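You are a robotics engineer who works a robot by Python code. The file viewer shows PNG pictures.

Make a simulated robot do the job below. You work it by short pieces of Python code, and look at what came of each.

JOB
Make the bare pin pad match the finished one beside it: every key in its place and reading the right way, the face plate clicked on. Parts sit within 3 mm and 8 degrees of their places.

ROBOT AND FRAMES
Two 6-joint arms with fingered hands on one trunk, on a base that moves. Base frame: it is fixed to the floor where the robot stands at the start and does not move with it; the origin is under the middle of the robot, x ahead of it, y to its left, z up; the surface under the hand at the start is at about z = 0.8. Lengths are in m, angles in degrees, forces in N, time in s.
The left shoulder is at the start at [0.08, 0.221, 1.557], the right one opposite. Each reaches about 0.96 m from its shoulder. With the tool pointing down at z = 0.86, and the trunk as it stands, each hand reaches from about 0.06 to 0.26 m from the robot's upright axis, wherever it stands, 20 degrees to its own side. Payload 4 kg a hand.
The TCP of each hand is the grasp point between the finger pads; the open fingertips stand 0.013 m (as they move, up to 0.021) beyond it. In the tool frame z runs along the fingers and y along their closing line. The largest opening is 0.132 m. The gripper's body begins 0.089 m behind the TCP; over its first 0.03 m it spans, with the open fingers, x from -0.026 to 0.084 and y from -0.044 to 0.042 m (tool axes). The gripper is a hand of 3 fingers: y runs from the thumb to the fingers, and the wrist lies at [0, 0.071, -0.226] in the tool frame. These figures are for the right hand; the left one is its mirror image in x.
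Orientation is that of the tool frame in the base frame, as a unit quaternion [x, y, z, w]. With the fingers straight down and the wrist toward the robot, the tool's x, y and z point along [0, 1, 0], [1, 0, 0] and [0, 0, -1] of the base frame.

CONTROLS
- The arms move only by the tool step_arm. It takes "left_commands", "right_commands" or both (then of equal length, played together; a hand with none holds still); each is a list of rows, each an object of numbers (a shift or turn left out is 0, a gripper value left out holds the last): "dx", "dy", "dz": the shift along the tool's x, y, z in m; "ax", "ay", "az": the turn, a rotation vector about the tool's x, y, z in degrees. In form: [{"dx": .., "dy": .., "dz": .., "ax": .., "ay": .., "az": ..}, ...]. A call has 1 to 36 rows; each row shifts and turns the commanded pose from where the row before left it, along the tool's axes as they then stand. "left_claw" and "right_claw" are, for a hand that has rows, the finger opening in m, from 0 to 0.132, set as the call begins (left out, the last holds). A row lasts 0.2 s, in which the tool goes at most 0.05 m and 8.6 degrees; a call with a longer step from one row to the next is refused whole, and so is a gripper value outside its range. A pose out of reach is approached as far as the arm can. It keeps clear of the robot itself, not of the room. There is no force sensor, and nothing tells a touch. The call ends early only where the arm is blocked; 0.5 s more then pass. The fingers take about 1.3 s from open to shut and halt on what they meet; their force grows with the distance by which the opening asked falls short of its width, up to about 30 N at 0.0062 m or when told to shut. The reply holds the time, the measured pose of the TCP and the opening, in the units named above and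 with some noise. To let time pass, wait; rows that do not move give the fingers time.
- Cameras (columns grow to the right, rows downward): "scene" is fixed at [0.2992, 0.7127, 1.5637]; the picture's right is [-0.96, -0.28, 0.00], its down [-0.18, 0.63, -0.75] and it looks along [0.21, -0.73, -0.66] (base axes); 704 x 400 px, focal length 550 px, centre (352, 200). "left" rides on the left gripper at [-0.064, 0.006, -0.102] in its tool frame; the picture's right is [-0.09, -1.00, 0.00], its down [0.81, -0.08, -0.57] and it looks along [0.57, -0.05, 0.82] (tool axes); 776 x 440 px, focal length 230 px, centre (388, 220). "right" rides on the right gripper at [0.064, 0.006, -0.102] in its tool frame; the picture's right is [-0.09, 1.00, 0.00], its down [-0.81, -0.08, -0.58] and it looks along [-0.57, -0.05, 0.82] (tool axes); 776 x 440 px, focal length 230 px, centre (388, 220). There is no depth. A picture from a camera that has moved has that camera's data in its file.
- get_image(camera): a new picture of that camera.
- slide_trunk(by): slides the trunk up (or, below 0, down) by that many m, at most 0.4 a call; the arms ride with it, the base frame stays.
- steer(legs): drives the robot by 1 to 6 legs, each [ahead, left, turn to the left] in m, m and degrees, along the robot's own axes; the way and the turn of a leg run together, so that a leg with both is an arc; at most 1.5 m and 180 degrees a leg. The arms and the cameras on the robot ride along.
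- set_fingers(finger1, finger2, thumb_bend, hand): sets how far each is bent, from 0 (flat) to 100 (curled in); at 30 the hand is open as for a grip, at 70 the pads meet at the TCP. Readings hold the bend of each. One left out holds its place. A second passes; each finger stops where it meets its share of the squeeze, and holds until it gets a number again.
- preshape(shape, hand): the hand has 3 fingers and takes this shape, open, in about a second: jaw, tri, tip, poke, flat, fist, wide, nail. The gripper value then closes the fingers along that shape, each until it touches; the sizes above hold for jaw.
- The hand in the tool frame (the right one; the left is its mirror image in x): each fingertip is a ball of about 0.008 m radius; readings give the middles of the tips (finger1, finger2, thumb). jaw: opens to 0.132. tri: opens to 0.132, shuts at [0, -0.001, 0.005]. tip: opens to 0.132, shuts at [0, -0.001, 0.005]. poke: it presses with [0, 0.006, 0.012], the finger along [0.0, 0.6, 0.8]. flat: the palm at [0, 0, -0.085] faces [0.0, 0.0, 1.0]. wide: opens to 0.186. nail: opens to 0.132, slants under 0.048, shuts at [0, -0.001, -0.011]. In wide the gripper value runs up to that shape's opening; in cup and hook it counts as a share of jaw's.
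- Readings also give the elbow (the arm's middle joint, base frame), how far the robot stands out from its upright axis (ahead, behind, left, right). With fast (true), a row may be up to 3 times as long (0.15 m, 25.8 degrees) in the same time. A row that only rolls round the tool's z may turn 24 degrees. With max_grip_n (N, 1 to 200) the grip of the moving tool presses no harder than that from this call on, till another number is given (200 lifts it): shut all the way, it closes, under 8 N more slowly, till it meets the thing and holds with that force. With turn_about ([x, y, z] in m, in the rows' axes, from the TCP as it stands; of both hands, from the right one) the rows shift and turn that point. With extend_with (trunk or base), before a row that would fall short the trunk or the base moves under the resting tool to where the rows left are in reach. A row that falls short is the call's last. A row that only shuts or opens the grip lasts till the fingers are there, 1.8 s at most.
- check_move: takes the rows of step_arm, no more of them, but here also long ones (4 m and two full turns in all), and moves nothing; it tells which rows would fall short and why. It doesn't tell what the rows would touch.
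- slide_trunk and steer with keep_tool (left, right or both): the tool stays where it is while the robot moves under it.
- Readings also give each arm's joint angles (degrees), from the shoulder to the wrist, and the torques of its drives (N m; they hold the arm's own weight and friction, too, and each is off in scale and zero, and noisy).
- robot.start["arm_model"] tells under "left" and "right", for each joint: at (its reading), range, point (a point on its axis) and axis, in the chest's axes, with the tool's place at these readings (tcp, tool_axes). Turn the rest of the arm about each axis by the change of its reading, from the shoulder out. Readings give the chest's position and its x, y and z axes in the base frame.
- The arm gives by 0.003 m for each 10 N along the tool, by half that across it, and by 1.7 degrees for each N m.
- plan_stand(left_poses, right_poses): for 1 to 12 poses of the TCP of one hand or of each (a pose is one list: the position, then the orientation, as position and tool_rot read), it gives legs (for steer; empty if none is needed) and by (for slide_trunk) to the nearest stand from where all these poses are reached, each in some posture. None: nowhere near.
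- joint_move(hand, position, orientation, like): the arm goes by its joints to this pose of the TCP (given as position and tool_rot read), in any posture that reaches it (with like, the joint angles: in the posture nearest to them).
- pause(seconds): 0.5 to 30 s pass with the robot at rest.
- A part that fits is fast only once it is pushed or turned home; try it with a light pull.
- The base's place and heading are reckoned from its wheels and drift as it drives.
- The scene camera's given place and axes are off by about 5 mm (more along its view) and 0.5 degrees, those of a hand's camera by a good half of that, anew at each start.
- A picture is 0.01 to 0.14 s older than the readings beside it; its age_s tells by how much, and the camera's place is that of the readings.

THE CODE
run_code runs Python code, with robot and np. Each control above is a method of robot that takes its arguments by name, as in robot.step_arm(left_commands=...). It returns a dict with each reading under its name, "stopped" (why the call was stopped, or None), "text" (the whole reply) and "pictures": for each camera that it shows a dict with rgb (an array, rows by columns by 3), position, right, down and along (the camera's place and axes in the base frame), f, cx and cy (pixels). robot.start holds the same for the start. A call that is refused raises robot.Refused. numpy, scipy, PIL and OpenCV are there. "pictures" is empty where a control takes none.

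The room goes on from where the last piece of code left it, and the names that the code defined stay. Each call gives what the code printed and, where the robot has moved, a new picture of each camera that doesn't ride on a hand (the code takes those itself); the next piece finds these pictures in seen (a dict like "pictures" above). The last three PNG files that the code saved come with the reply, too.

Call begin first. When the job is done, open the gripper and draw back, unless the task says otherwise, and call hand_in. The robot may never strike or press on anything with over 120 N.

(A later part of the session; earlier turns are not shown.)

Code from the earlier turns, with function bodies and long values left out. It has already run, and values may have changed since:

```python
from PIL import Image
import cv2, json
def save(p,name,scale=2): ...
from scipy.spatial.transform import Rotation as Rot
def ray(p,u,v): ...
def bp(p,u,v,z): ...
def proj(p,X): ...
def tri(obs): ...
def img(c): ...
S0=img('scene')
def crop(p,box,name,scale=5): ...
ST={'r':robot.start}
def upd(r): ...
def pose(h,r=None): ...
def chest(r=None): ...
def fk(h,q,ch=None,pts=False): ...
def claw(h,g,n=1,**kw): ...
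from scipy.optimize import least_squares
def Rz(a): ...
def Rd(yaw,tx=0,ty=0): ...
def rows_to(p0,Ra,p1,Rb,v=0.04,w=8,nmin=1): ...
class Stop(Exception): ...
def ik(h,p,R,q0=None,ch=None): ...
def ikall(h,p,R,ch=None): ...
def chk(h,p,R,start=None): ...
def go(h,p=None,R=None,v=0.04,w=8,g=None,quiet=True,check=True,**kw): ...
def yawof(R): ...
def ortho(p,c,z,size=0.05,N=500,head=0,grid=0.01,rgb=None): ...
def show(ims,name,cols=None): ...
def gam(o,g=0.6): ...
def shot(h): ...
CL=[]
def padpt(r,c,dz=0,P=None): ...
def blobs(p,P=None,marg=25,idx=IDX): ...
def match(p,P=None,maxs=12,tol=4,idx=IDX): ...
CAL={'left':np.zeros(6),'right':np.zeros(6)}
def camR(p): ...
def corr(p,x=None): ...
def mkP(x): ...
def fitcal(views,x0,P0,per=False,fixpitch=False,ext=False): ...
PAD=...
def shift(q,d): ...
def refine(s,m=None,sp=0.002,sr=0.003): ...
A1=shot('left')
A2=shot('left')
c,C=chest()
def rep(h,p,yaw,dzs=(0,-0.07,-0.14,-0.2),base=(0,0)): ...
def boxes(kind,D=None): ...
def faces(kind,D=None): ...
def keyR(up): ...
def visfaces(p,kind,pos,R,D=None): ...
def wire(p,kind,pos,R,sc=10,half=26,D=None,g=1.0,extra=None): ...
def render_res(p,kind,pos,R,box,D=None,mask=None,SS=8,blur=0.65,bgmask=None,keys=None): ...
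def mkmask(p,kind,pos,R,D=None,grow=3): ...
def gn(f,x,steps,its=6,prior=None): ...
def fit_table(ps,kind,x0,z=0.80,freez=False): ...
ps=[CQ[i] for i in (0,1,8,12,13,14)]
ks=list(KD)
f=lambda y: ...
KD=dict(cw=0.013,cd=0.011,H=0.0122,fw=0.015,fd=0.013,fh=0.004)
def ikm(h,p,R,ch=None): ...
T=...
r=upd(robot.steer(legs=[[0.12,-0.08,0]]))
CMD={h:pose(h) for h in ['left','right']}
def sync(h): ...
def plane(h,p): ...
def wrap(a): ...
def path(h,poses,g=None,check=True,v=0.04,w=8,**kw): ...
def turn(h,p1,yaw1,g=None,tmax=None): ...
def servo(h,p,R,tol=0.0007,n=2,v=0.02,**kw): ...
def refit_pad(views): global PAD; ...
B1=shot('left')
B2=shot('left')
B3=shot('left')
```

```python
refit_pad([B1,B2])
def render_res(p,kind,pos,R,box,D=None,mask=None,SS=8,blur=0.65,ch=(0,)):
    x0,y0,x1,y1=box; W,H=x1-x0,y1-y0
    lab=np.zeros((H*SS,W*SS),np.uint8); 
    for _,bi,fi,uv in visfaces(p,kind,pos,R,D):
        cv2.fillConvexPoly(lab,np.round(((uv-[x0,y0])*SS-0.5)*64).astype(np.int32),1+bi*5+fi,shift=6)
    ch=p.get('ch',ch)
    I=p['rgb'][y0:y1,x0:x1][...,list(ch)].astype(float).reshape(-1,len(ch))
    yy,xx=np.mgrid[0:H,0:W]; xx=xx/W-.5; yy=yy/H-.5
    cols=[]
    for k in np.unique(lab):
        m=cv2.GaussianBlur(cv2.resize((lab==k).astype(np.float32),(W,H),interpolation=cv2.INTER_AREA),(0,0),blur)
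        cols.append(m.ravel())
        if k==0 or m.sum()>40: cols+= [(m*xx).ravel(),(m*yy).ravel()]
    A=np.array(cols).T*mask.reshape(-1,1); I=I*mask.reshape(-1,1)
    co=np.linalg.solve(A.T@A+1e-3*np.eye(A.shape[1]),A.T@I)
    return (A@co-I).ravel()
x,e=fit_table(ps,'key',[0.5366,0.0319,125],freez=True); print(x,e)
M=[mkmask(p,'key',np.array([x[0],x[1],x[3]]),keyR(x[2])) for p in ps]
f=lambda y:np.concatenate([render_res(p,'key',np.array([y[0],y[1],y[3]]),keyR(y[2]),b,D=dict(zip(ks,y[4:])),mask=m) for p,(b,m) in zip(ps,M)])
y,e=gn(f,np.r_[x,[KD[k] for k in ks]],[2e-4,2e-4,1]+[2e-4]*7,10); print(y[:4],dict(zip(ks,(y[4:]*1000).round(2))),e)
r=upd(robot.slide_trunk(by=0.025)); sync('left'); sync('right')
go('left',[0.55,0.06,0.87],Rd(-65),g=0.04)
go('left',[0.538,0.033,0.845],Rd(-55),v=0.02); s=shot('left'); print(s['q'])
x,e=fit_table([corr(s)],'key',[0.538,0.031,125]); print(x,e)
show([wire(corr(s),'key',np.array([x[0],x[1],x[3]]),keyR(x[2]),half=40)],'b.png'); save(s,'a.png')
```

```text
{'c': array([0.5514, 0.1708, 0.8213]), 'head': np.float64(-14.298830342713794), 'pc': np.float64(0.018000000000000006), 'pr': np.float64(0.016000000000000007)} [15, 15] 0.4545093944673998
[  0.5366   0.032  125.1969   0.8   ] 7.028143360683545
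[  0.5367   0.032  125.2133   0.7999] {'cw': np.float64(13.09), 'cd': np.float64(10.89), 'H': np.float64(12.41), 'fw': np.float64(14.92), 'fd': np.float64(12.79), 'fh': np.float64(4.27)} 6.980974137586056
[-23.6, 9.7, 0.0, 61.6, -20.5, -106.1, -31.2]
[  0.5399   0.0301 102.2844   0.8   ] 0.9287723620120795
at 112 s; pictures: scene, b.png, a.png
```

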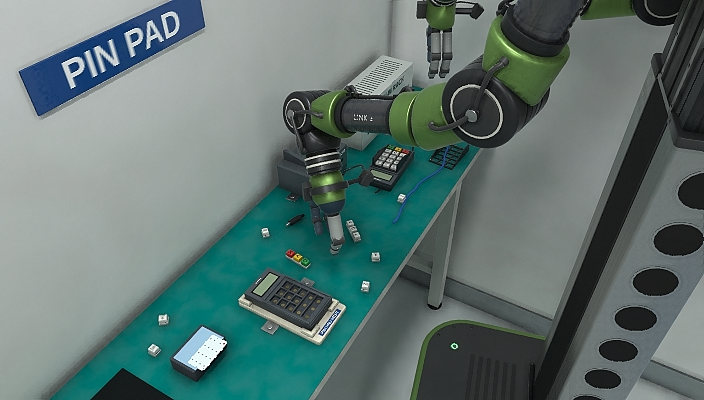

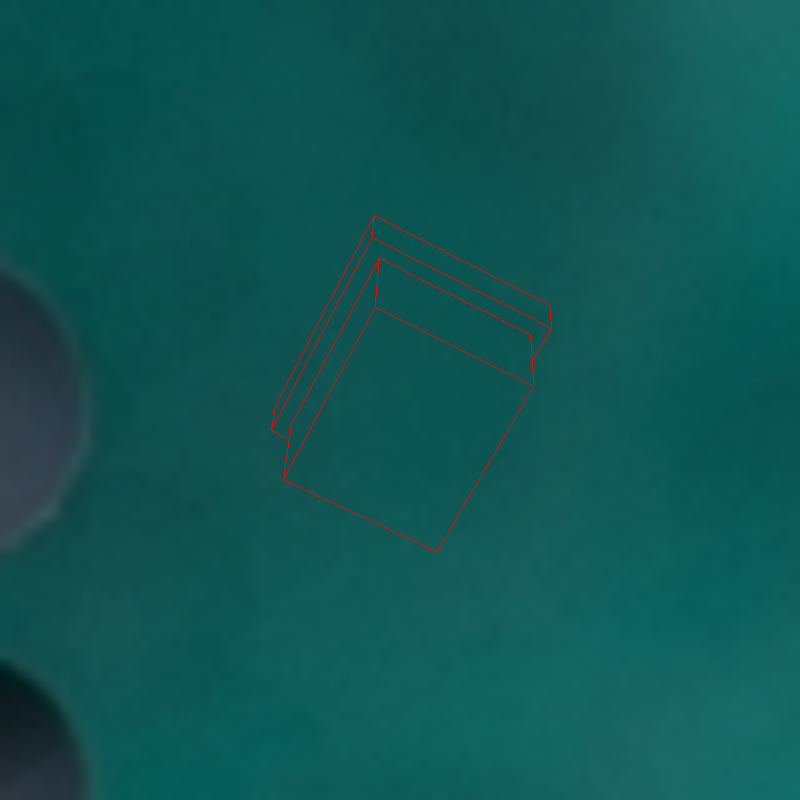

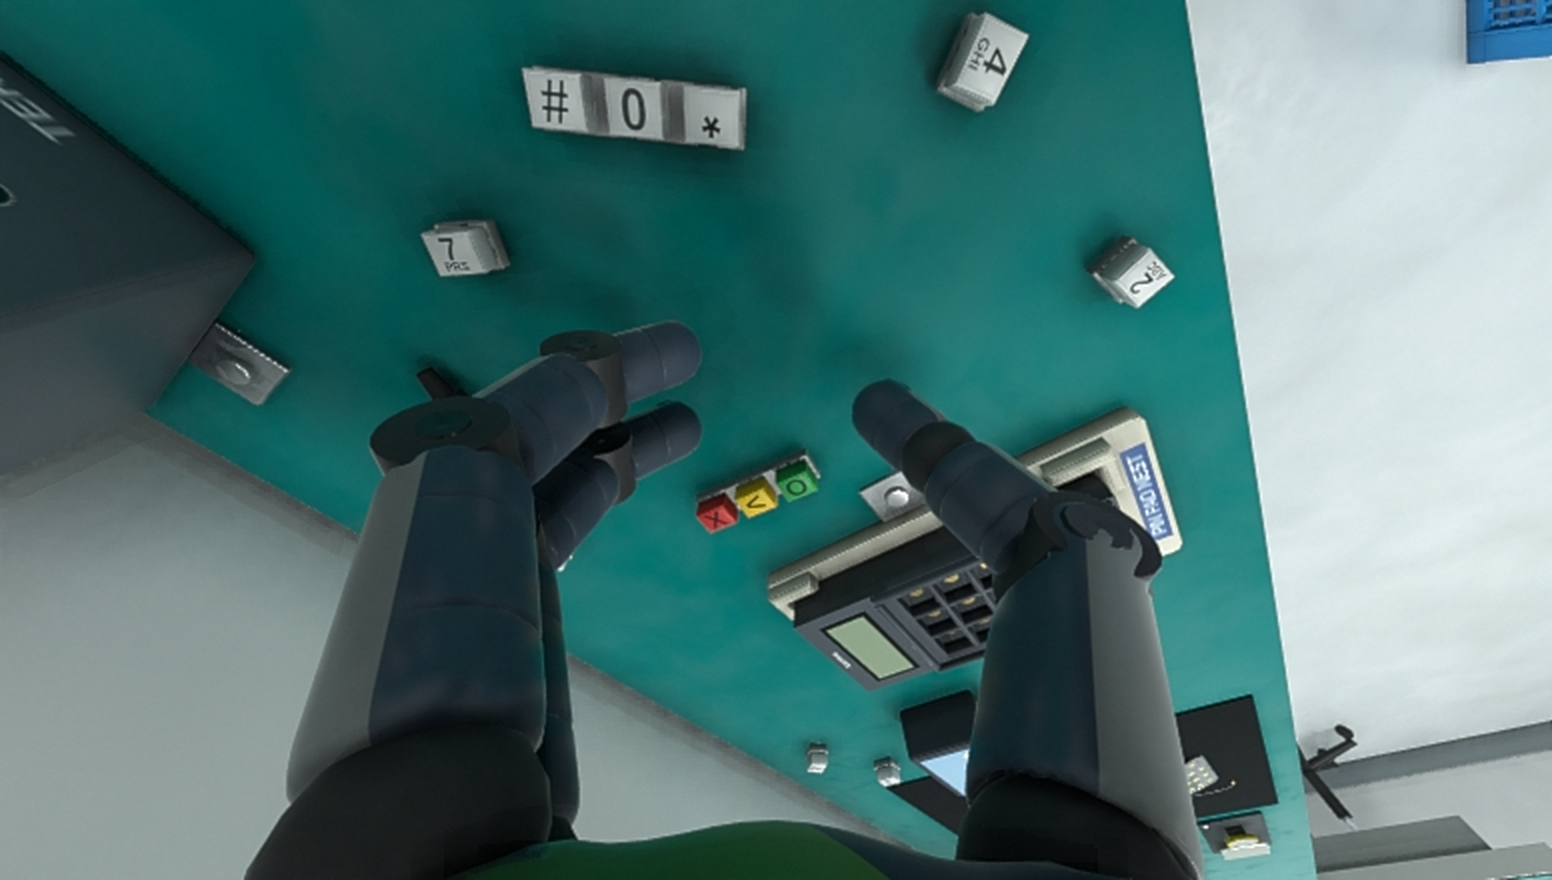

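```python
q=corr(s); print(s['tcp'],ST['r']['left_position'])
p4=bp(q,994/2,56/2,0.812); print(p4)
S2=seen['scene']
ims=[ortho(q,p4,0.812,0.04,400)]
x,e=fit_table([q],'key',[p4[0],p4[1],108]); print(x,e)
ims.append(wire(q,'key',np.array([x[0],x[1],x[3]]),keyR(x[2]),half=34,sc=6))
for nm,kind,g0 in [('2','key',[0.451,0.095,3]),('7','key',[0.571,-0.056,-135]),('*','strip',[0.508,-0.035,33]),('c','strip',[0.589,0.064,-110])]:
    xx,e=fit_table([q],kind,g0); print(nm,xx,e); ims.append(wire(q,kind,np.array([xx[0],xx[1],xx[3]]),keyR(xx[2]),half=34 if kind=='key' else 68,sc=6 if kind=='key' else 3))
show(ims,'a.png',3)
show([cv2.resize(S0['rgb'][80:380,120:520],None,fx=2,fy=2),cv2.resize(S2['rgb'][80:380,120:520],None,fx=2,fy=2)],'b.png')
```

```text
[0.5371 0.0326 0.8456] [0.5371, 0.0326, 0.8456]
[0.4504 0.0227 0.812 ]
[  0.4515   0.0227 110.5474   0.8   ] 7.074159891133833
2 [0.4519 0.0965 4.1734 0.8   ] 8.07667890422588
7 [   0.5711   -0.0552 -136.4958    0.8   ] 5.495886873927494
* [ 0.5107 -0.0338 35.2776  0.8   ] 6.647323995255766
c [   0.5899    0.0662 -111.4487    0.8   ] 6.425141499553763
at 112 s; pictures: a.png, b.png
```

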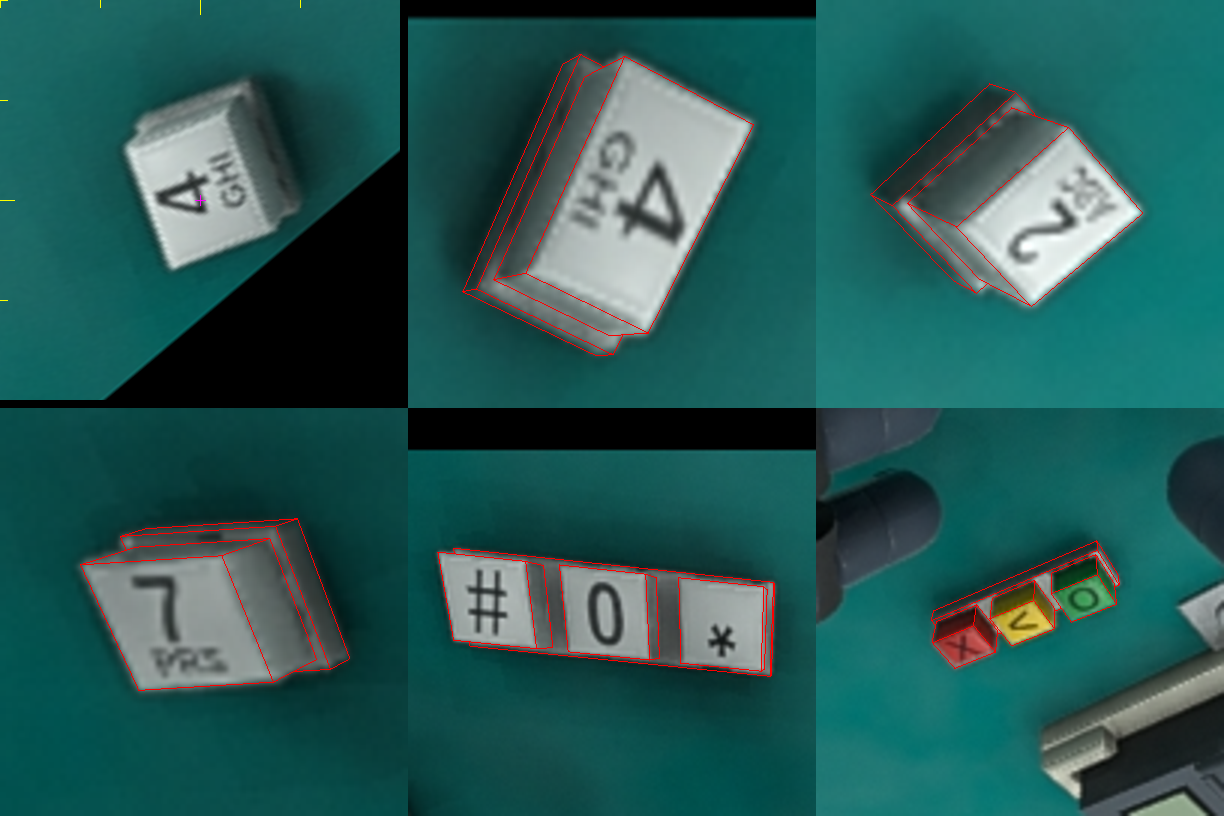

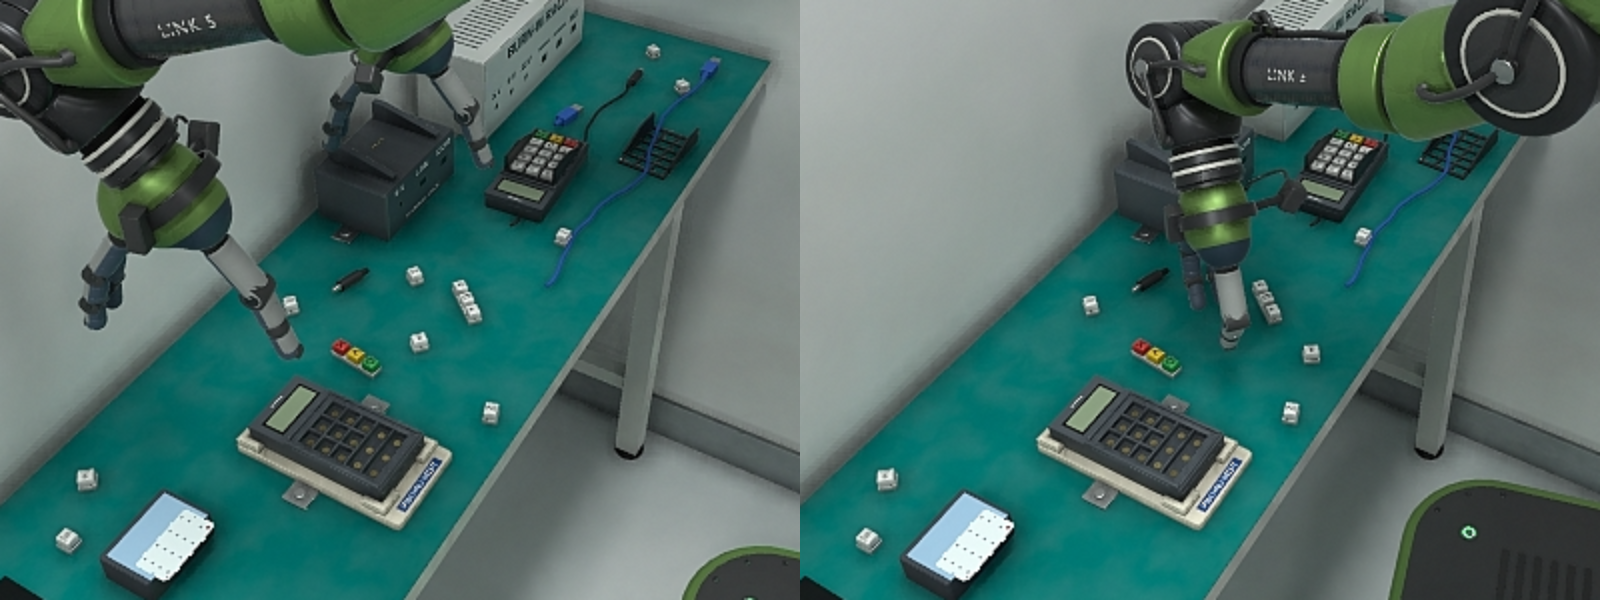

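```python
KEYS={'4':[0.4515,0.0227,110.5],'2':[0.4519,0.0965,4.2],'7':[0.5711,-0.0552,-136.5],'*':[0.5107,-0.0338,35.3],'c':[0.5899,0.0662,-111.4],'8':[0.675,0.017,-143],'9':[0.757,0.257,118],'6':[0.74,0.313,-99],'1':[0.439,-0.155,167],'5':[0.3564,-0.476,44],'3':[0.4027,-0.549,-137]}
def kindof(k): return 'strip' if k in '*c' else 'key'
def look(h,k,z=0.8):
    s=shot(h); q=corr(s); x,e=fit_table([q],kindof(k),KEYS[k],z=z)
    im=wire(q,kindof(k),np.array([x[0],x[1],x[3]]),keyR(x[2]),half=40 if kindof(k)=='key' else 80,sc=6 if kindof(k)=='key' else 3)
    return s,x,e,im
h='left'
go(h,[0.4515,0.0227,0.845],Rd(-69.5),g=0.03,v=0.025)
s,x,e,im1=look(h,'4'); print(x,e,s['q'])
assert np.linalg.norm(x[:2]-KEYS['4'][:2])<0.004 and 3<e<12
KEYS['4']=list(x[:3])
sync(h); go(h,[x[0],x[1],0.826],Rd(x[2]+180),v=0.01)
s,x,e,im2=look(h,'4'); print(x,e,s['tcp'],s['tips'])
show([im1,im2],'b.png'); save(s,'a.png')
```

```text
[  0.4517   0.0218 110.7218   0.8   ] 5.385149826555394 [-33.3, -3.7, 0.0, 77.7, -23.3, -106.9, -36.3]
[  0.453    0.0232 110.6278   0.8   ] 6.184621280364655 [0.4521 0.021  0.8265] [[-0.0121  0.0223  0.0042]
 [ 0.0115  0.0243  0.0055]
 [ 0.0001 -0.0244  0.0039]]
at 116 s; pictures: scene, b.png, a.png
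```

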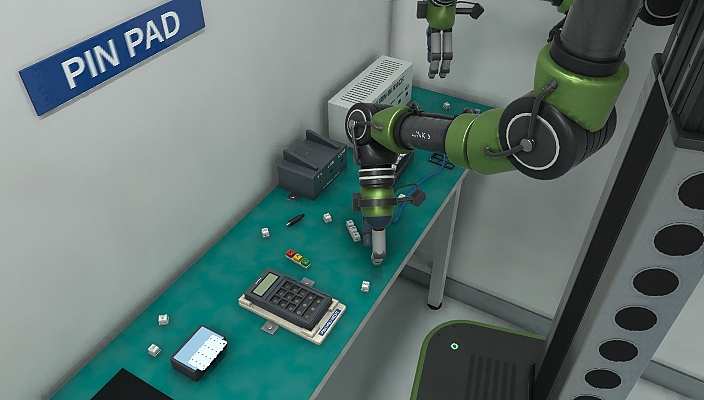

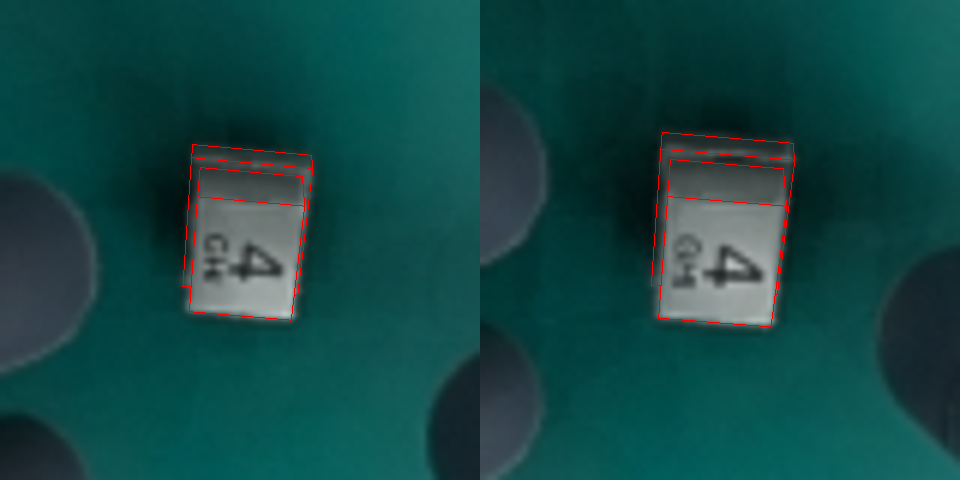

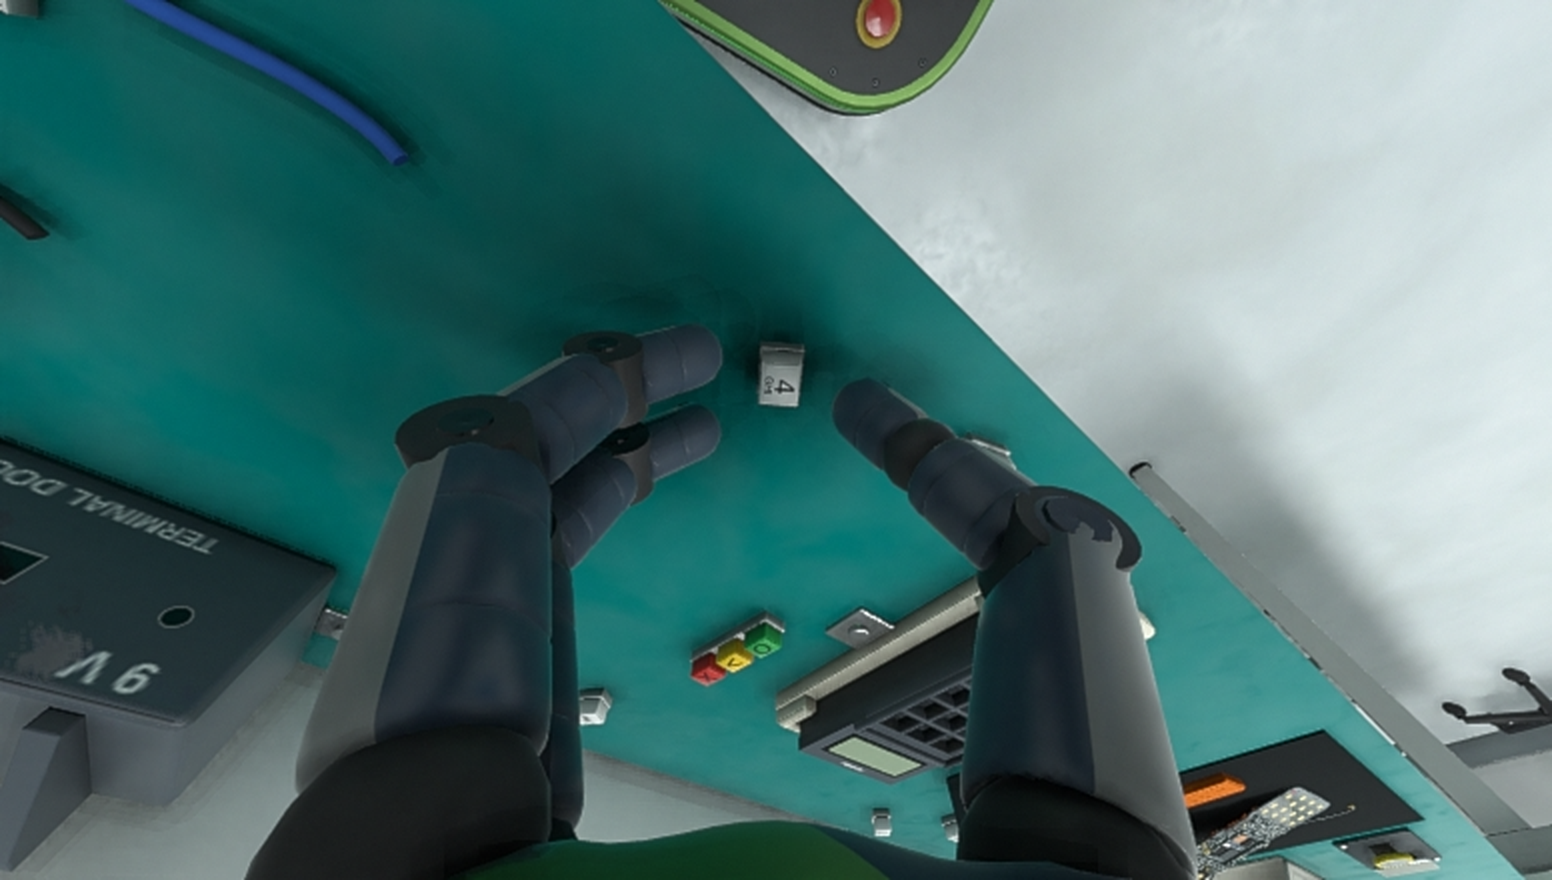

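```python
def rel(h,d,dyaw=0,v=0.01,**kw):
    p,R=CMD[h]; return go(h,p+np.array(d,float),Rz(dyaw)@R,v=v,**kw)
def intool(s,pos,R): return s['R'].T@(pos-s['tcp']),s['R'].T@R
d=np.r_[x[:2]-s['tcp'][:2],0.816-s['tcp'][2]]; rel(h,d)
s,x,e,im1=look(h,'4'); print(x,e,s['tcp'],s['tcp']-CMD[h][0],intool(s,np.array([x[0],x[1],x[3]]),keyR(x[2]))[0]*1000)
r=claw(h,0.0,4,max_grip_n=5); print(r['text'])
s2=shot(h)
def zoom(s,box=(338,150,438,240),sc=7,g=0.7): return gam(np.array(Image.fromarray(s['rgb']).crop(box).resize(((box[2]-box[0])*sc,(box[3]-box[1])*sc),Image.BICUBIC)),g)
show([zoom(s),zoom(s2)],'a.png')
```

```text
[  0.4508   0.0214 111.1243   0.8   ] 5.489631287797942 [0.4523 0.0217 0.8152] [-0.0003 -0.0023 -0.0003] [-1.4107 -0.3035 15.2059]
clock: 119.3
left_position: [0.4522, 0.0217, 0.8152]
left_tool_rot: [0.984, 0.176, -0.002, 0.002]
left_finger_gap: 0.0041
left_shape: jaw
left_bend: [68.0, 71.0, 69.0]
left_fingertips: [[-0.012, 0.0126, 0.0049], [0.0117, 0.0065, 0.0034], [-0.0003, -0.0101, 0.0033]]
left_joint angles: [-33.1, -1.6, 0.0, 69.9, -22.8, -101.2, -34.5]
left_joint torques: [0.78, 8.42, 0.73, 6.26, -0.33, -0.09, -0.24]
left_elbow: [0.2214, 0.1242, 1.2043]
right_position: [0.4243, -0.3634, 1.013]
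right_tool_rot: [-0.174, 0.985, 0.0, -0.001]
right_finger_gap: 0.0492
right_shape: jaw
right_bend: [55.0, 55.0, 55.0]
right_fingertips: [[0.012, 0.0334, 0.0052], [-0.0122, 0.0327, 0.0051], [0.0001, -0.0341, 0.0037]]
right_joint angles: [-1.6, -28.3, 0.0, 126.0, -37.8, -84.4, -109.0]
right_joint torques: [-0.25, 0.53, 0.0, 6.49, -0.65, -0.03, -0.21]
right_elbow: [0.0561, -0.3063, 1.2297]
left joints allow a turn about the tool's z of: [120.0, -210.0]
trunk travel left (down, up): [-0.833, 0.007]
robot x, y, heading: [0.1182, -0.0844, -0.0]
stands out: [0.421, 0.29, 0.319, 0.352]
chest position: [0.1197, -0.082, 1.5794]
chest axes: [[1.0, 0.002, -0.0009], [-0.002, 1.0, 0.0003], [0.0009, -0.0003, 1.0]]
at 120 s; pictures: scene, a.png
```

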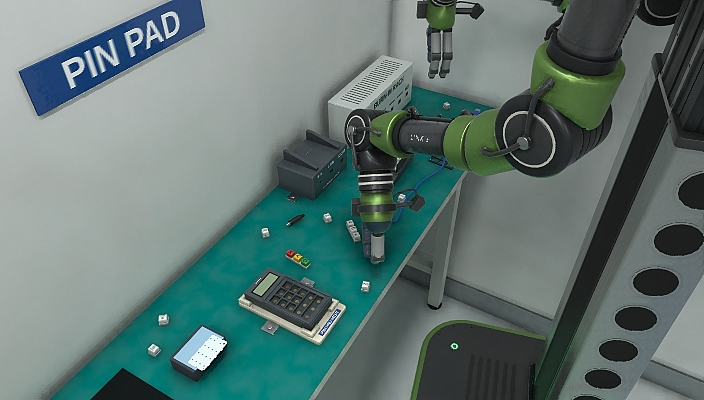

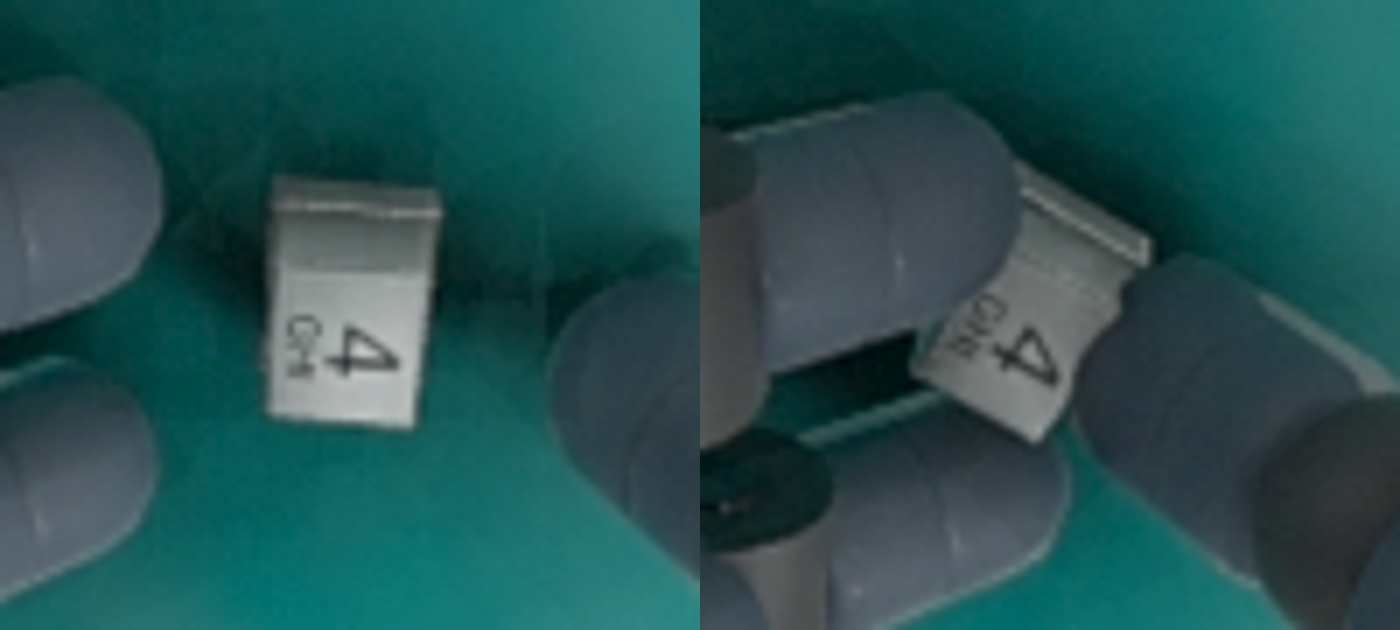

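```python
r=claw(h,0.03,3)
s=shot(h); zs=zoom(s)
print([ (s_['R'].T@(np.array(s_['position'])-s_['tcp'])*1000).round(2) for s_ in (s,s2,B1,B2,CL[3])])
KEYS['4'][2]-=25
s,x,e,im1=look(h,'4'); print(x,e); KEYS['4']=list(x[:3])
rel(h,[0,0,0.04],v=0.02)
turn(h,[0.50,0.10,0.89],-100)
turn(h,[0.57,0.17,0.865],-104)
def truetcp(s):
    o=refine(s); q=corr(s); M0=camR(q); M1=camR(o)
    Rr=M1@M0.T
    return np.array(o['position'])+Rr@(s['tcp']-np.array(q['position'])),Rr@s['R'],o
log=[]
for d in [(0,0,0),(0.3,0,0),(0.3,0,0),(0.3,0,0),(-0.3,0,0),(-0.3,0,0),(-0.3,0,0),(0,0.5,0),(0,0.5,0),(0,-0.5,0),(0,-0.5,0),(0,0,-2),(0,0,-2),(0,0,-2),(0,0,3),(0,0,3),(0,0,-3),(0,0,0)]:
    rel(h,np.array(d)/1000); s=shot(h); t,R,o=truetcp(s)
    print(d,'true-cmd',((t-CMD[h][0])*1000).round(2),'read-cmd',((s['tcp']-CMD[h][0])*1000).round(2),'yaw %.2f'%yawof(R),o['n'],round(o['rms'],2))
show([zs,im1],'a.png')
```

```text
[array([ -64.15,    4.73, -102.59]), array([ -64.09,    4.97, -102.56]), array([ -64.53,    4.84, -102.3 ]), array([ -64.03,    4.52, -101.18]), array([ -65.02,    4.53, -102.22])]
[ 0.4513  0.0206 89.8977  0.8   ] 5.01669713556208
(0, 0, 0) true-cmd [-0.42  1.63 -1.85] read-cmd [ 1.   1.1 -2.1] yaw -104.33 14 0.39
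(0.3, 0, 0) true-cmd [-0.83  1.26 -1.46] read-cmd [ 0.6  0.7 -1.7] yaw -104.32 14 0.35
(0.3, 0, 0) true-cmd [1.27 0.63 1.43] read-cmd [0.9 0.  0.4] yaw -104.31 14 0.18
(0.3, 0, 0) true-cmd [1.4  0.36 2.05] read-cmd [ 1.  -0.3  1. ] yaw -104.31 14 0.13
(-0.3, 0, 0) true-cmd [1.59 0.37 2.01] read-cmd [ 1.2 -0.3  1. ] yaw -104.32 14 0.15
(-0.3, 0, 0) true-cmd [ 0.81  0.49 -1.37] read-cmd [ 0.9 -0.4 -1.2] yaw -104.33 14 0.18
(-0.3, 0, 0) true-cmd [ 0.98  0.52 -1.38] read-cmd [ 1.1 -0.4 -1.2] yaw -104.33 14 0.18
(0, 0.5, 0) true-cmd [ 1.    0.01 -1.37] read-cmd [ 1.1 -0.9 -1.2] yaw -104.33 14 0.18
(0, 0.5, 0) true-cmd [ 1.   -0.49 -1.4 ] read-cmd [ 1.1 -1.4 -1.2] yaw -104.32 14 0.18
(0, -0.5, 0) true-cmd [ 0.06 -1.41  0.11] read-cmd [-0.3 -1.8 -0.1] yaw -104.32 14 0.18
(0, -0.5, 0) true-cmd [-1.48 -0.87 -2.02] read-cmd [-1.  -1.2 -1.4] yaw -104.33 15 0.39
(0, 0, -2) true-cmd [ 1.92 -2.1  -3.66] read-cmd [ 2.  -1.8 -2.4] yaw -104.31 13 0.04
(0, 0, -2) true-cmd [ 1.46 -0.46  0.3 ] read-cmd [ 0.6 -0.4 -0.6] yaw -104.33 13 0.05
(0, 0, -2) true-cmd [-1.    0.4  -0.54] read-cmd [-1.  -0.7 -0.9] yaw -104.31 14 0.27
(0, 0, 3) true-cmd [ 0.75 -0.98 -0.67] read-cmd [ 0.1 -0.4 -0.8] yaw -104.38 14 0.34
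(0, 0, 3) true-cmd [ 1.02  1.55 -2.93] read-cmd [-0.1  0.6 -1.6] yaw -104.31 14 0.4
(0, 0, -3) true-cmd [ 1.11 -1.05 -1.64] read-cmd [ 1.  -0.4 -0.6] yaw -104.24 13 0.04
(0, 0, 0) true-cmd [ 1.26 -1.05 -1.65] read-cmd [ 1.1 -0.4 -0.6] yaw -104.24 13 0.05
at 145 s; pictures: scene, a.png
```

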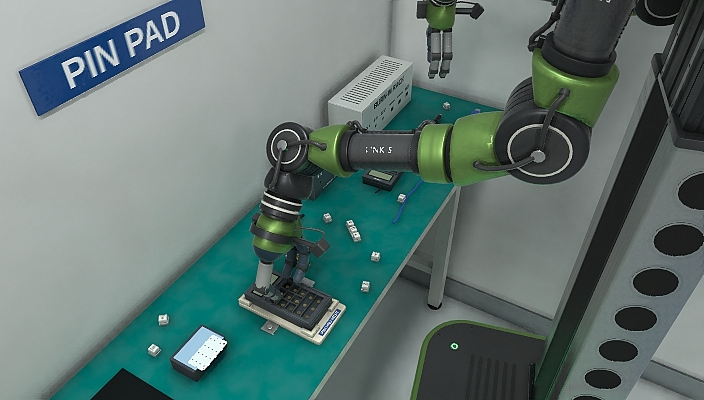

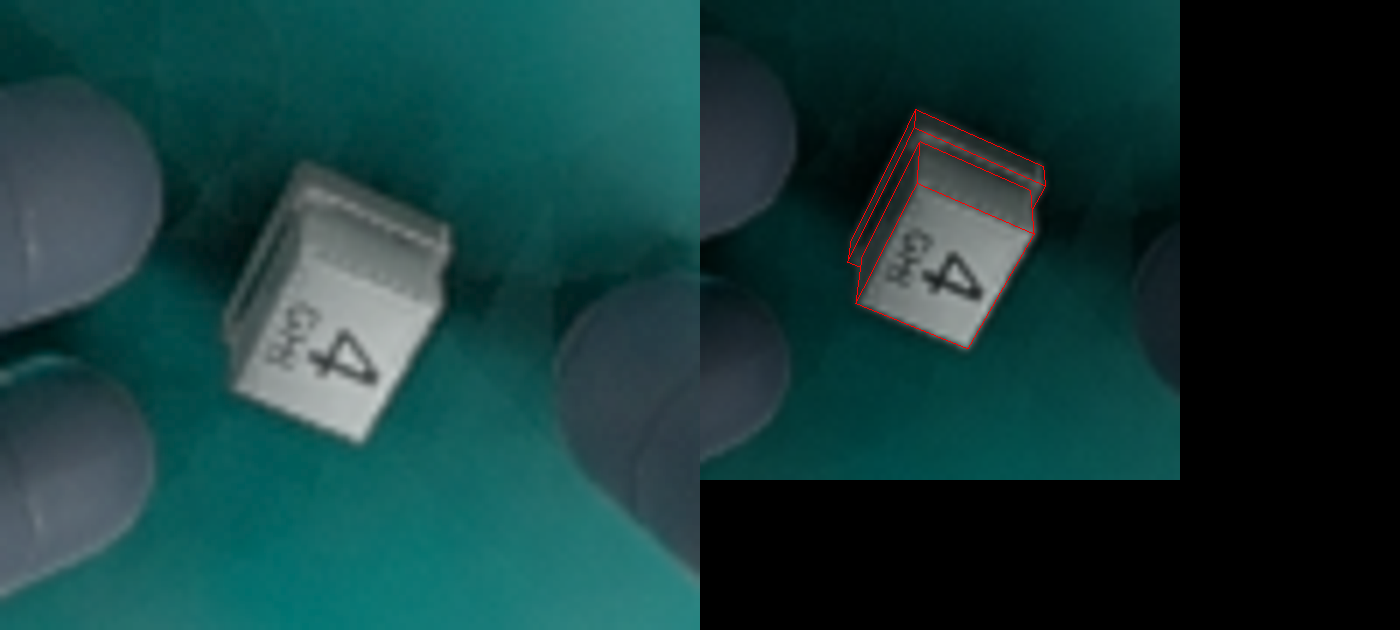

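```python
TC={'left':np.mean([s_['R'].T@(np.array(s_['position'])-s_['tcp']) for s_ in CL],0)}; print(TC)
RC={'left':Rot.from_matrix([s_['R'].T@camR(s_) for s_ in CL]).mean().as_matrix()}
def toolfrom(o):
    "tool pose from a corrected camera"
    x=CAL[o['h']]; M=camR(o)@Rot.from_rotvec(x[3:]).as_matrix().T; pc=np.array(o['position'])-M@x[:3]
    R=M@RC[o['h']].T; return pc-R@TC[o['h']],R
def refine(s,m=None,sp=0.003,sr=0.0015):
    q=corr(s); m=m if m is not None else match(q,maxs=8,tol=2.5)
    for it in range(3):
        def f(d): return np.r_[(proj(shift(q,d),[padpt(*k) for k,b in m])-np.array([b for k,b in m])).ravel()/0.1,d[:3]/sp,d[3:]/sr]
        r=least_squares(f,np.zeros(6),x_scale=1e-3,loss='soft_l1'); e=np.linalg.norm(r.fun[:-6].reshape(-1,2),axis=1)*0.1
        if e.max()<0.35 or len(m)<5 or it==2: break
        m=[a for a,ee in zip(m,e) if ee<max(0.35,e.max()*0.6)]
    o=shift(q,r.x); o['d']=r.x; o['n']=len(m); o['rms']=r.fun[:-6].std()*0.1
    return o
rel(h,[0,0,0.003],g=0.06)
SS_=[];prev=None
for d in [(0,0,0),(0.3,0,0),(0.3,0,0),(0.3,0,0),(0.3,0,0),(0.3,0,0),(0,0.5,0),(0,0.5,0),(0,0.5,0),(0,0.5,0),(0,0,-1),(0,0,-1),(0,0,-2),(0,0,-2),(0,0,3),(0,0,3),(0,0,-3),(-2,0,0),(2,0,0),(-2,0,0),(2,0,0),(0,0,0)]:
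    rel(h,np.array(d)/1000); s=shot(h); o=refine(s); t,R=toolfrom(o); SS_.append(s)
    print(d,'moved',((t-prev)*1000).round(2) if prev is not None else 0,'true-cmd',((t-CMD[h][0])*1000).round(2),'tcp-true',((s['tcp']-t)*1000).round(2),'cam-true',(-o['d'][:3]*1000).round(2),'yaw %.2f'%yawof(R),o['n'],round(o['rms'],2)); prev=t
```

```text
{'left': array([-0.0639,  0.0062, -0.1013])}
(0, 0, 0) moved 0 true-cmd [ 0.91  0.68 -1.17] tcp-true [-0.91 -1.18  0.27] cam-true [ 0.34 -1.    0.41] yaw -104.36 15 0.05
(0.3, 0, 0) moved [-0.03 -0.41  0.45] true-cmd [ 0.58  0.27 -0.72] tcp-true [-0.88 -1.07  0.22] cam-true [ 0.39 -0.83  0.36] yaw -104.36 15 0.06
(0.3, 0, 0) moved [-0.04  0.04 -0.  ] true-cmd [ 0.24  0.31 -0.72] tcp-true [-0.94 -1.11  0.22] cam-true [ 0.42 -0.88  0.36] yaw -104.36 15 0.04
(0.3, 0, 0) moved [0.74 0.92 0.42] true-cmd [ 0.68  1.23 -0.3 ] tcp-true [ 0.12 -0.23 -0.5 ] cam-true [-0.66 -0.47  0.76] yaw -104.37 15 0.05
(0.3, 0, 0) moved [-0.02 -0.01 -0.02] true-cmd [ 0.36  1.21 -0.32] tcp-true [ 0.14 -0.21 -0.48] cam-true [-0.63 -0.47  0.79] yaw -104.37 15 0.05
(0.3, 0, 0) moved [ 1.14 -1.12 -0.61] true-cmd [ 1.2   0.09 -0.93] tcp-true [-0.8  -0.19 -1.37] cam-true [-0.08  0.34  1.17] yaw -104.36 15 0.05
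(0, 0.5, 0) moved [-0.32  0.66  0.43] true-cmd [ 0.88  0.25 -0.5 ] tcp-true [-0.78 -0.15 -1.4 ] cam-true [-1.23  0.03 -0.23] yaw -104.37 15 0.06
(0, 0.5, 0) moved [-0.03 -0.01 -0.03] true-cmd [ 0.85 -0.26 -0.54] tcp-true [-0.75 -0.14 -1.36] cam-true [-1.29  0.02 -0.29] yaw -104.37 15 0.05
(0, 0.5, 0) moved [-0.59  1.62  0.44] true-cmd [ 0.26  0.86 -0.1 ] tcp-true [-0.26 -0.36 -0.7 ] cam-true [ 0.23 -0.78  0.7 ] yaw -104.38 15 0.05
(0, 0.5, 0) moved [0.67 0.89 0.51] true-cmd [0.93 1.25 0.41] tcp-true [-0.43 -0.75  0.29] cam-true [0.08 0.66 0.12] yaw -104.36 15 0.05
(0, 0, -1) moved [-0.08 -0.29 -1.62] true-cmd [ 0.85  0.96 -0.21] tcp-true [-0.05 -0.66 -0.79] cam-true [ 0.13 -0.55  0.21] yaw -104.37 15 0.05
(0, 0, -1) moved [-0.33  0.64 -1.53] true-cmd [ 0.51  1.61 -0.74] tcp-true [-0.01 -1.51 -0.26] cam-true [-1.5  -0.64 -0.44] yaw -104.34 15 0.07
(0, 0, -2) moved [ 0.16 -1.37 -1.9 ] true-cmd [ 0.67  0.23 -0.64] tcp-true [-1.27 -0.83 -0.26] cam-true [ 0.91 -0.47  0.73] yaw -104.36 15 0.05
(0, 0, -2) moved [ 0.88 -0.14 -2.58] true-cmd [ 1.55  0.09 -1.22] tcp-true [-0.35 -0.69  0.72] cam-true [-0.69 -0.29  0.32] yaw -104.38 15 0.05
(0, 0, 3) moved [-0.28  0.65  3.38] true-cmd [ 1.27  0.74 -0.83] tcp-true [-0.27 -0.54 -0.07] cam-true [ 0.01 -1.45  0.22] yaw -104.36 15 0.06
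(0, 0, 3) moved [-0.44  0.24  2.66] true-cmd [ 0.83  0.98 -1.18] tcp-true [-0.43 -0.88 -0.92] cam-true [0.06 1.32 0.3 ] yaw -104.37 15 0.05
(0, 0, -3) moved [-0.07 -0.32 -2.54] true-cmd [ 0.76  0.66 -0.72] tcp-true [-0.86 -2.16 -0.18] cam-true [-0.31 -0.08 -0.12] yaw -104.37 15 0.06
(-2, 0, 0) moved [-2.21 -0.04 -0.07] true-cmd [ 0.55  0.62 -0.79] tcp-true [-0.85 -0.62  0.89] cam-true [-0.26 -0.35 -0.34] yaw -104.36 15 0.06
(2, 0, 0) moved [ 2.34 -0.09 -0.2 ] true-cmd [ 0.89  0.53 -0.99] tcp-true [ 0.81 -0.13 -0.01] cam-true [-0.41  0.61  0.02] yaw -104.36 15 0.05
(-2, 0, 0) moved [-2.47  1.16  0.42] true-cmd [ 0.42  1.7  -0.57] tcp-true [-1.62 -1.    0.67] cam-true [ 0.41 -1.04  0.33] yaw -104.38 15 0.06
(2, 0, 0) moved [ 2.16 -1.26 -0.09] true-cmd [ 0.58  0.44 -0.66] tcp-true [-0.08 -0.14 -0.44] cam-true [ 1.1   0.09 -1.06] yaw -104.36 15 0.05
(0, 0, 0) moved [-0.09  0.05 -0.06] true-cmd [ 0.49  0.49 -0.72] tcp-true [ 0.01 -0.19 -0.38] cam-true [ 1.08  0.04 -1.01] yaw -104.35 15 0.05
at 168 s; pictures: scene
```

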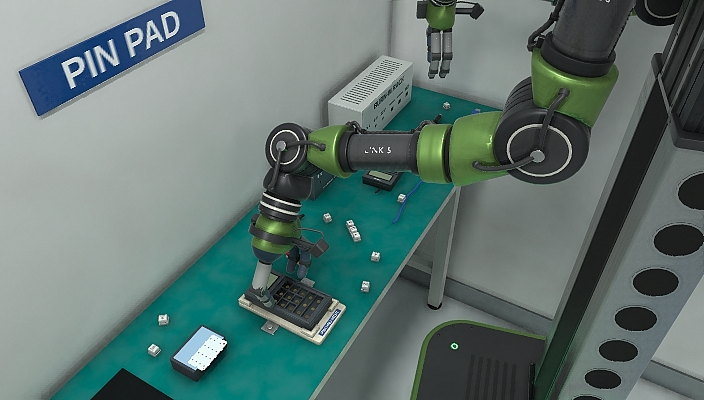

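```python
ALL=CL+SS_+[B1,B2,A1,A2]
TC['left']=np.mean([(camR(s_)@RC['left'].T).T@(np.array(s_['position'])-s_['tcp']) for s_ in ALL],0); print(TC)
OFF={'left':[],'right':[]}
def shot(h,wait=True):
    r=upd(robot.pause(seconds=0.5)) if wait else ST['r']
    p=img(h); p['tcp'],p['R']=pose(h); p['cmd']=CMD[h]; p['h']=h; p['q']=r[h+'_joint angles']; p['tips']=np.array(r[h+'_fingertips']); p['gap']=r[h+'_finger_gap']
    p['tcp_raw'],p['pos_raw']=p['tcp'],np.array(p['position'])
    if h in TC:
        R=camR(p)@RC[h].T; t=(p['tcp']+p['pos_raw']-R@TC[h])/2
        o=OFF[h]; o.append((CMD[h][0].copy(),t-CMD[h][0],SYN[h]))
        near=[b for a,b,sy in o[-8:] if sy==SYN[h] and np.linalg.norm(a-CMD[h][0])<0.05]
        t=0.5*t+0.5*(CMD[h][0]+np.mean(near,0))
        p['tcp'],p['R']=t,R; p['position']=t+R@TC[h]
    return p
SYN={'left':0,'right':0}
def sync(h): CMD[h]=pose(h); SYN[h]+=1
def balls(s,tips=None,box=(318,140,458,250),sc=5,rad=0.008):
    q=corr(s); im=zoom(s,box,sc); R=camR(s)@RC[s['h']].T; t0=np.array(s['position'])-R@TC[s['h']]
    for t in (s['tips'] if tips is None else tips):
        c=t0+R@t; a=c-q['position']; D=np.linalg.norm(a); a/=D; e1=np.cross(a,[0,0,1.]);e1/=np.linalg.norm(e1);e2=np.cross(a,e1)
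        X=c+rad*np.array([np.cos(k)*e1+np.sin(k)*e2 for k in np.linspace(0,2*np.pi,40)])
        cv2.polylines(im,[np.round(((proj(q,X)-box[:2])*sc-0.5)*16).astype(np.int32)],True,(255,255,0),1,cv2.LINE_AA,4)
    return im
rel(h,[0,0,0.03]); turn(h,[0.48,0.06,0.88],-95,g=0.03)
go(h,[0.4513,0.0206,0.84],Rd(-90)); s=shot(h); print(s['tips'],s['gap'])
a=balls(s,[[-0.012,0.0229,0.005],[0.012,0.0229,0.005],[0,-0.0239,0.004]])
claw(h,0.0078,3,max_grip_n=200); s=shot(h); print(s['tips'],s['gap'])
b=balls(s,[[-0.012,0.0114,0.005],[0.012,0.0114,0.005],[0,-0.0124,0.004]])
claw(h,0.025,3)
show([a,b],'a.png')
```

```text
{'left': array([-0.0638,  0.0058, -0.1015])}
[[-0.0118  0.0228  0.0053]
 [ 0.0116  0.0227  0.0056]
 [-0.0002 -0.0241  0.005 ]] 0.0282
[[-0.0117  0.0108  0.005 ]
 [ 0.0125  0.0114  0.0054]
 [-0.0003 -0.0128  0.0037]] 0.009
at 175 s; pictures: scene, a.png
```

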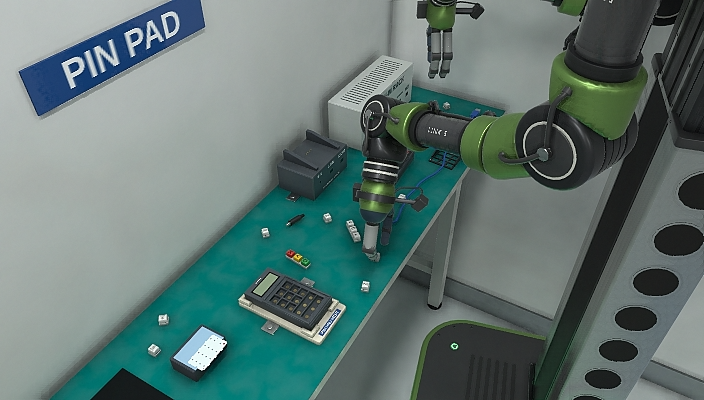

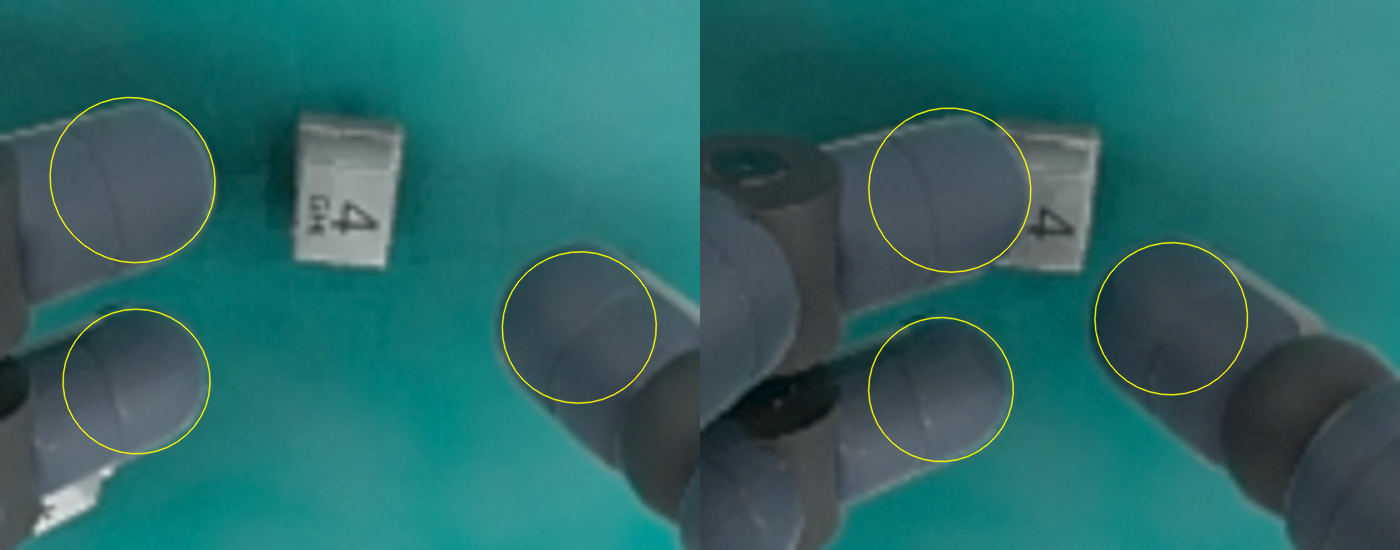

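```python
GY={'key':0.001,'strip':0.0005}
def align(h,k,z,turnby=180,tol=0.0005,tries=6,gy=None,gx=0,verbose=True,ztab=0.8):
    gy=GY[kindof(k)] if gy is None else gy
    for i in range(tries):
        s,x,e,im=look(h,k,ztab)
        if not(2.5<e<14) or np.linalg.norm(x[:2]-KEYS[k][:2])>0.006: 
            show([im,zoom(s,(238,100,538,300),3)],'a.png'); raise Stop('lost %s %s %s'%(k,x,e))
        KEYS[k]=list(x[:3])
        dy=wrap(x[2]+turnby-yawof(s['R'])); R1=Rz(dy)@s['R']
        d=np.r_[x[:2]-(s['tcp']+R1@[gx,gy,0])[:2],z-s['tcp'][2]]
        if verbose: print('  align',k,x[:3].round(4),round(e,1),(d*1000).round(2),round(dy,1))
        if np.abs(d[:2]).max()<tol and abs(d[2])<0.0007 and abs(dy)<1.5: break
        if i==tries-1: break
        if abs(d[2])>0.006 and np.linalg.norm(d[:2])>0.002: rel(h,[d[0],d[1],0],dy); rel(h,[0,0,d[2]])
        else: rel(h,d,dy)
    return s,x
s,x=align(h,'4',0.8155)
claw(h,0.016,2); r=claw(h,0.0075,4); s2=shot(h); print(s2['tips'],s2['gap'])
show([zoom(s),zoom(s2)],'a.png')
```

```text
align 4 [ 0.4517  0.0202 89.6335] 5.2 [  0.6   -0.68 -22.29] 0.1
  align 4 [ 0.4515  0.0207 88.908 ] 4.3 [-0.15  1.42 -0.49] -0.6
  align 4 [ 0.4516  0.0209 89.8432] 4.8 [ 0.71  0.03 -0.29] 0.3
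  align 4 [ 0.4517  0.021  89.8196] 4.6 [-0.47  0.07 -0.46] 0.4
[[-0.012   0.0115  0.004 ]
 [ 0.0118  0.0106  0.0043]
 [ 0.0004 -0.0122  0.0026]] 0.0091
at 183 s; pictures: scene, a.png
```

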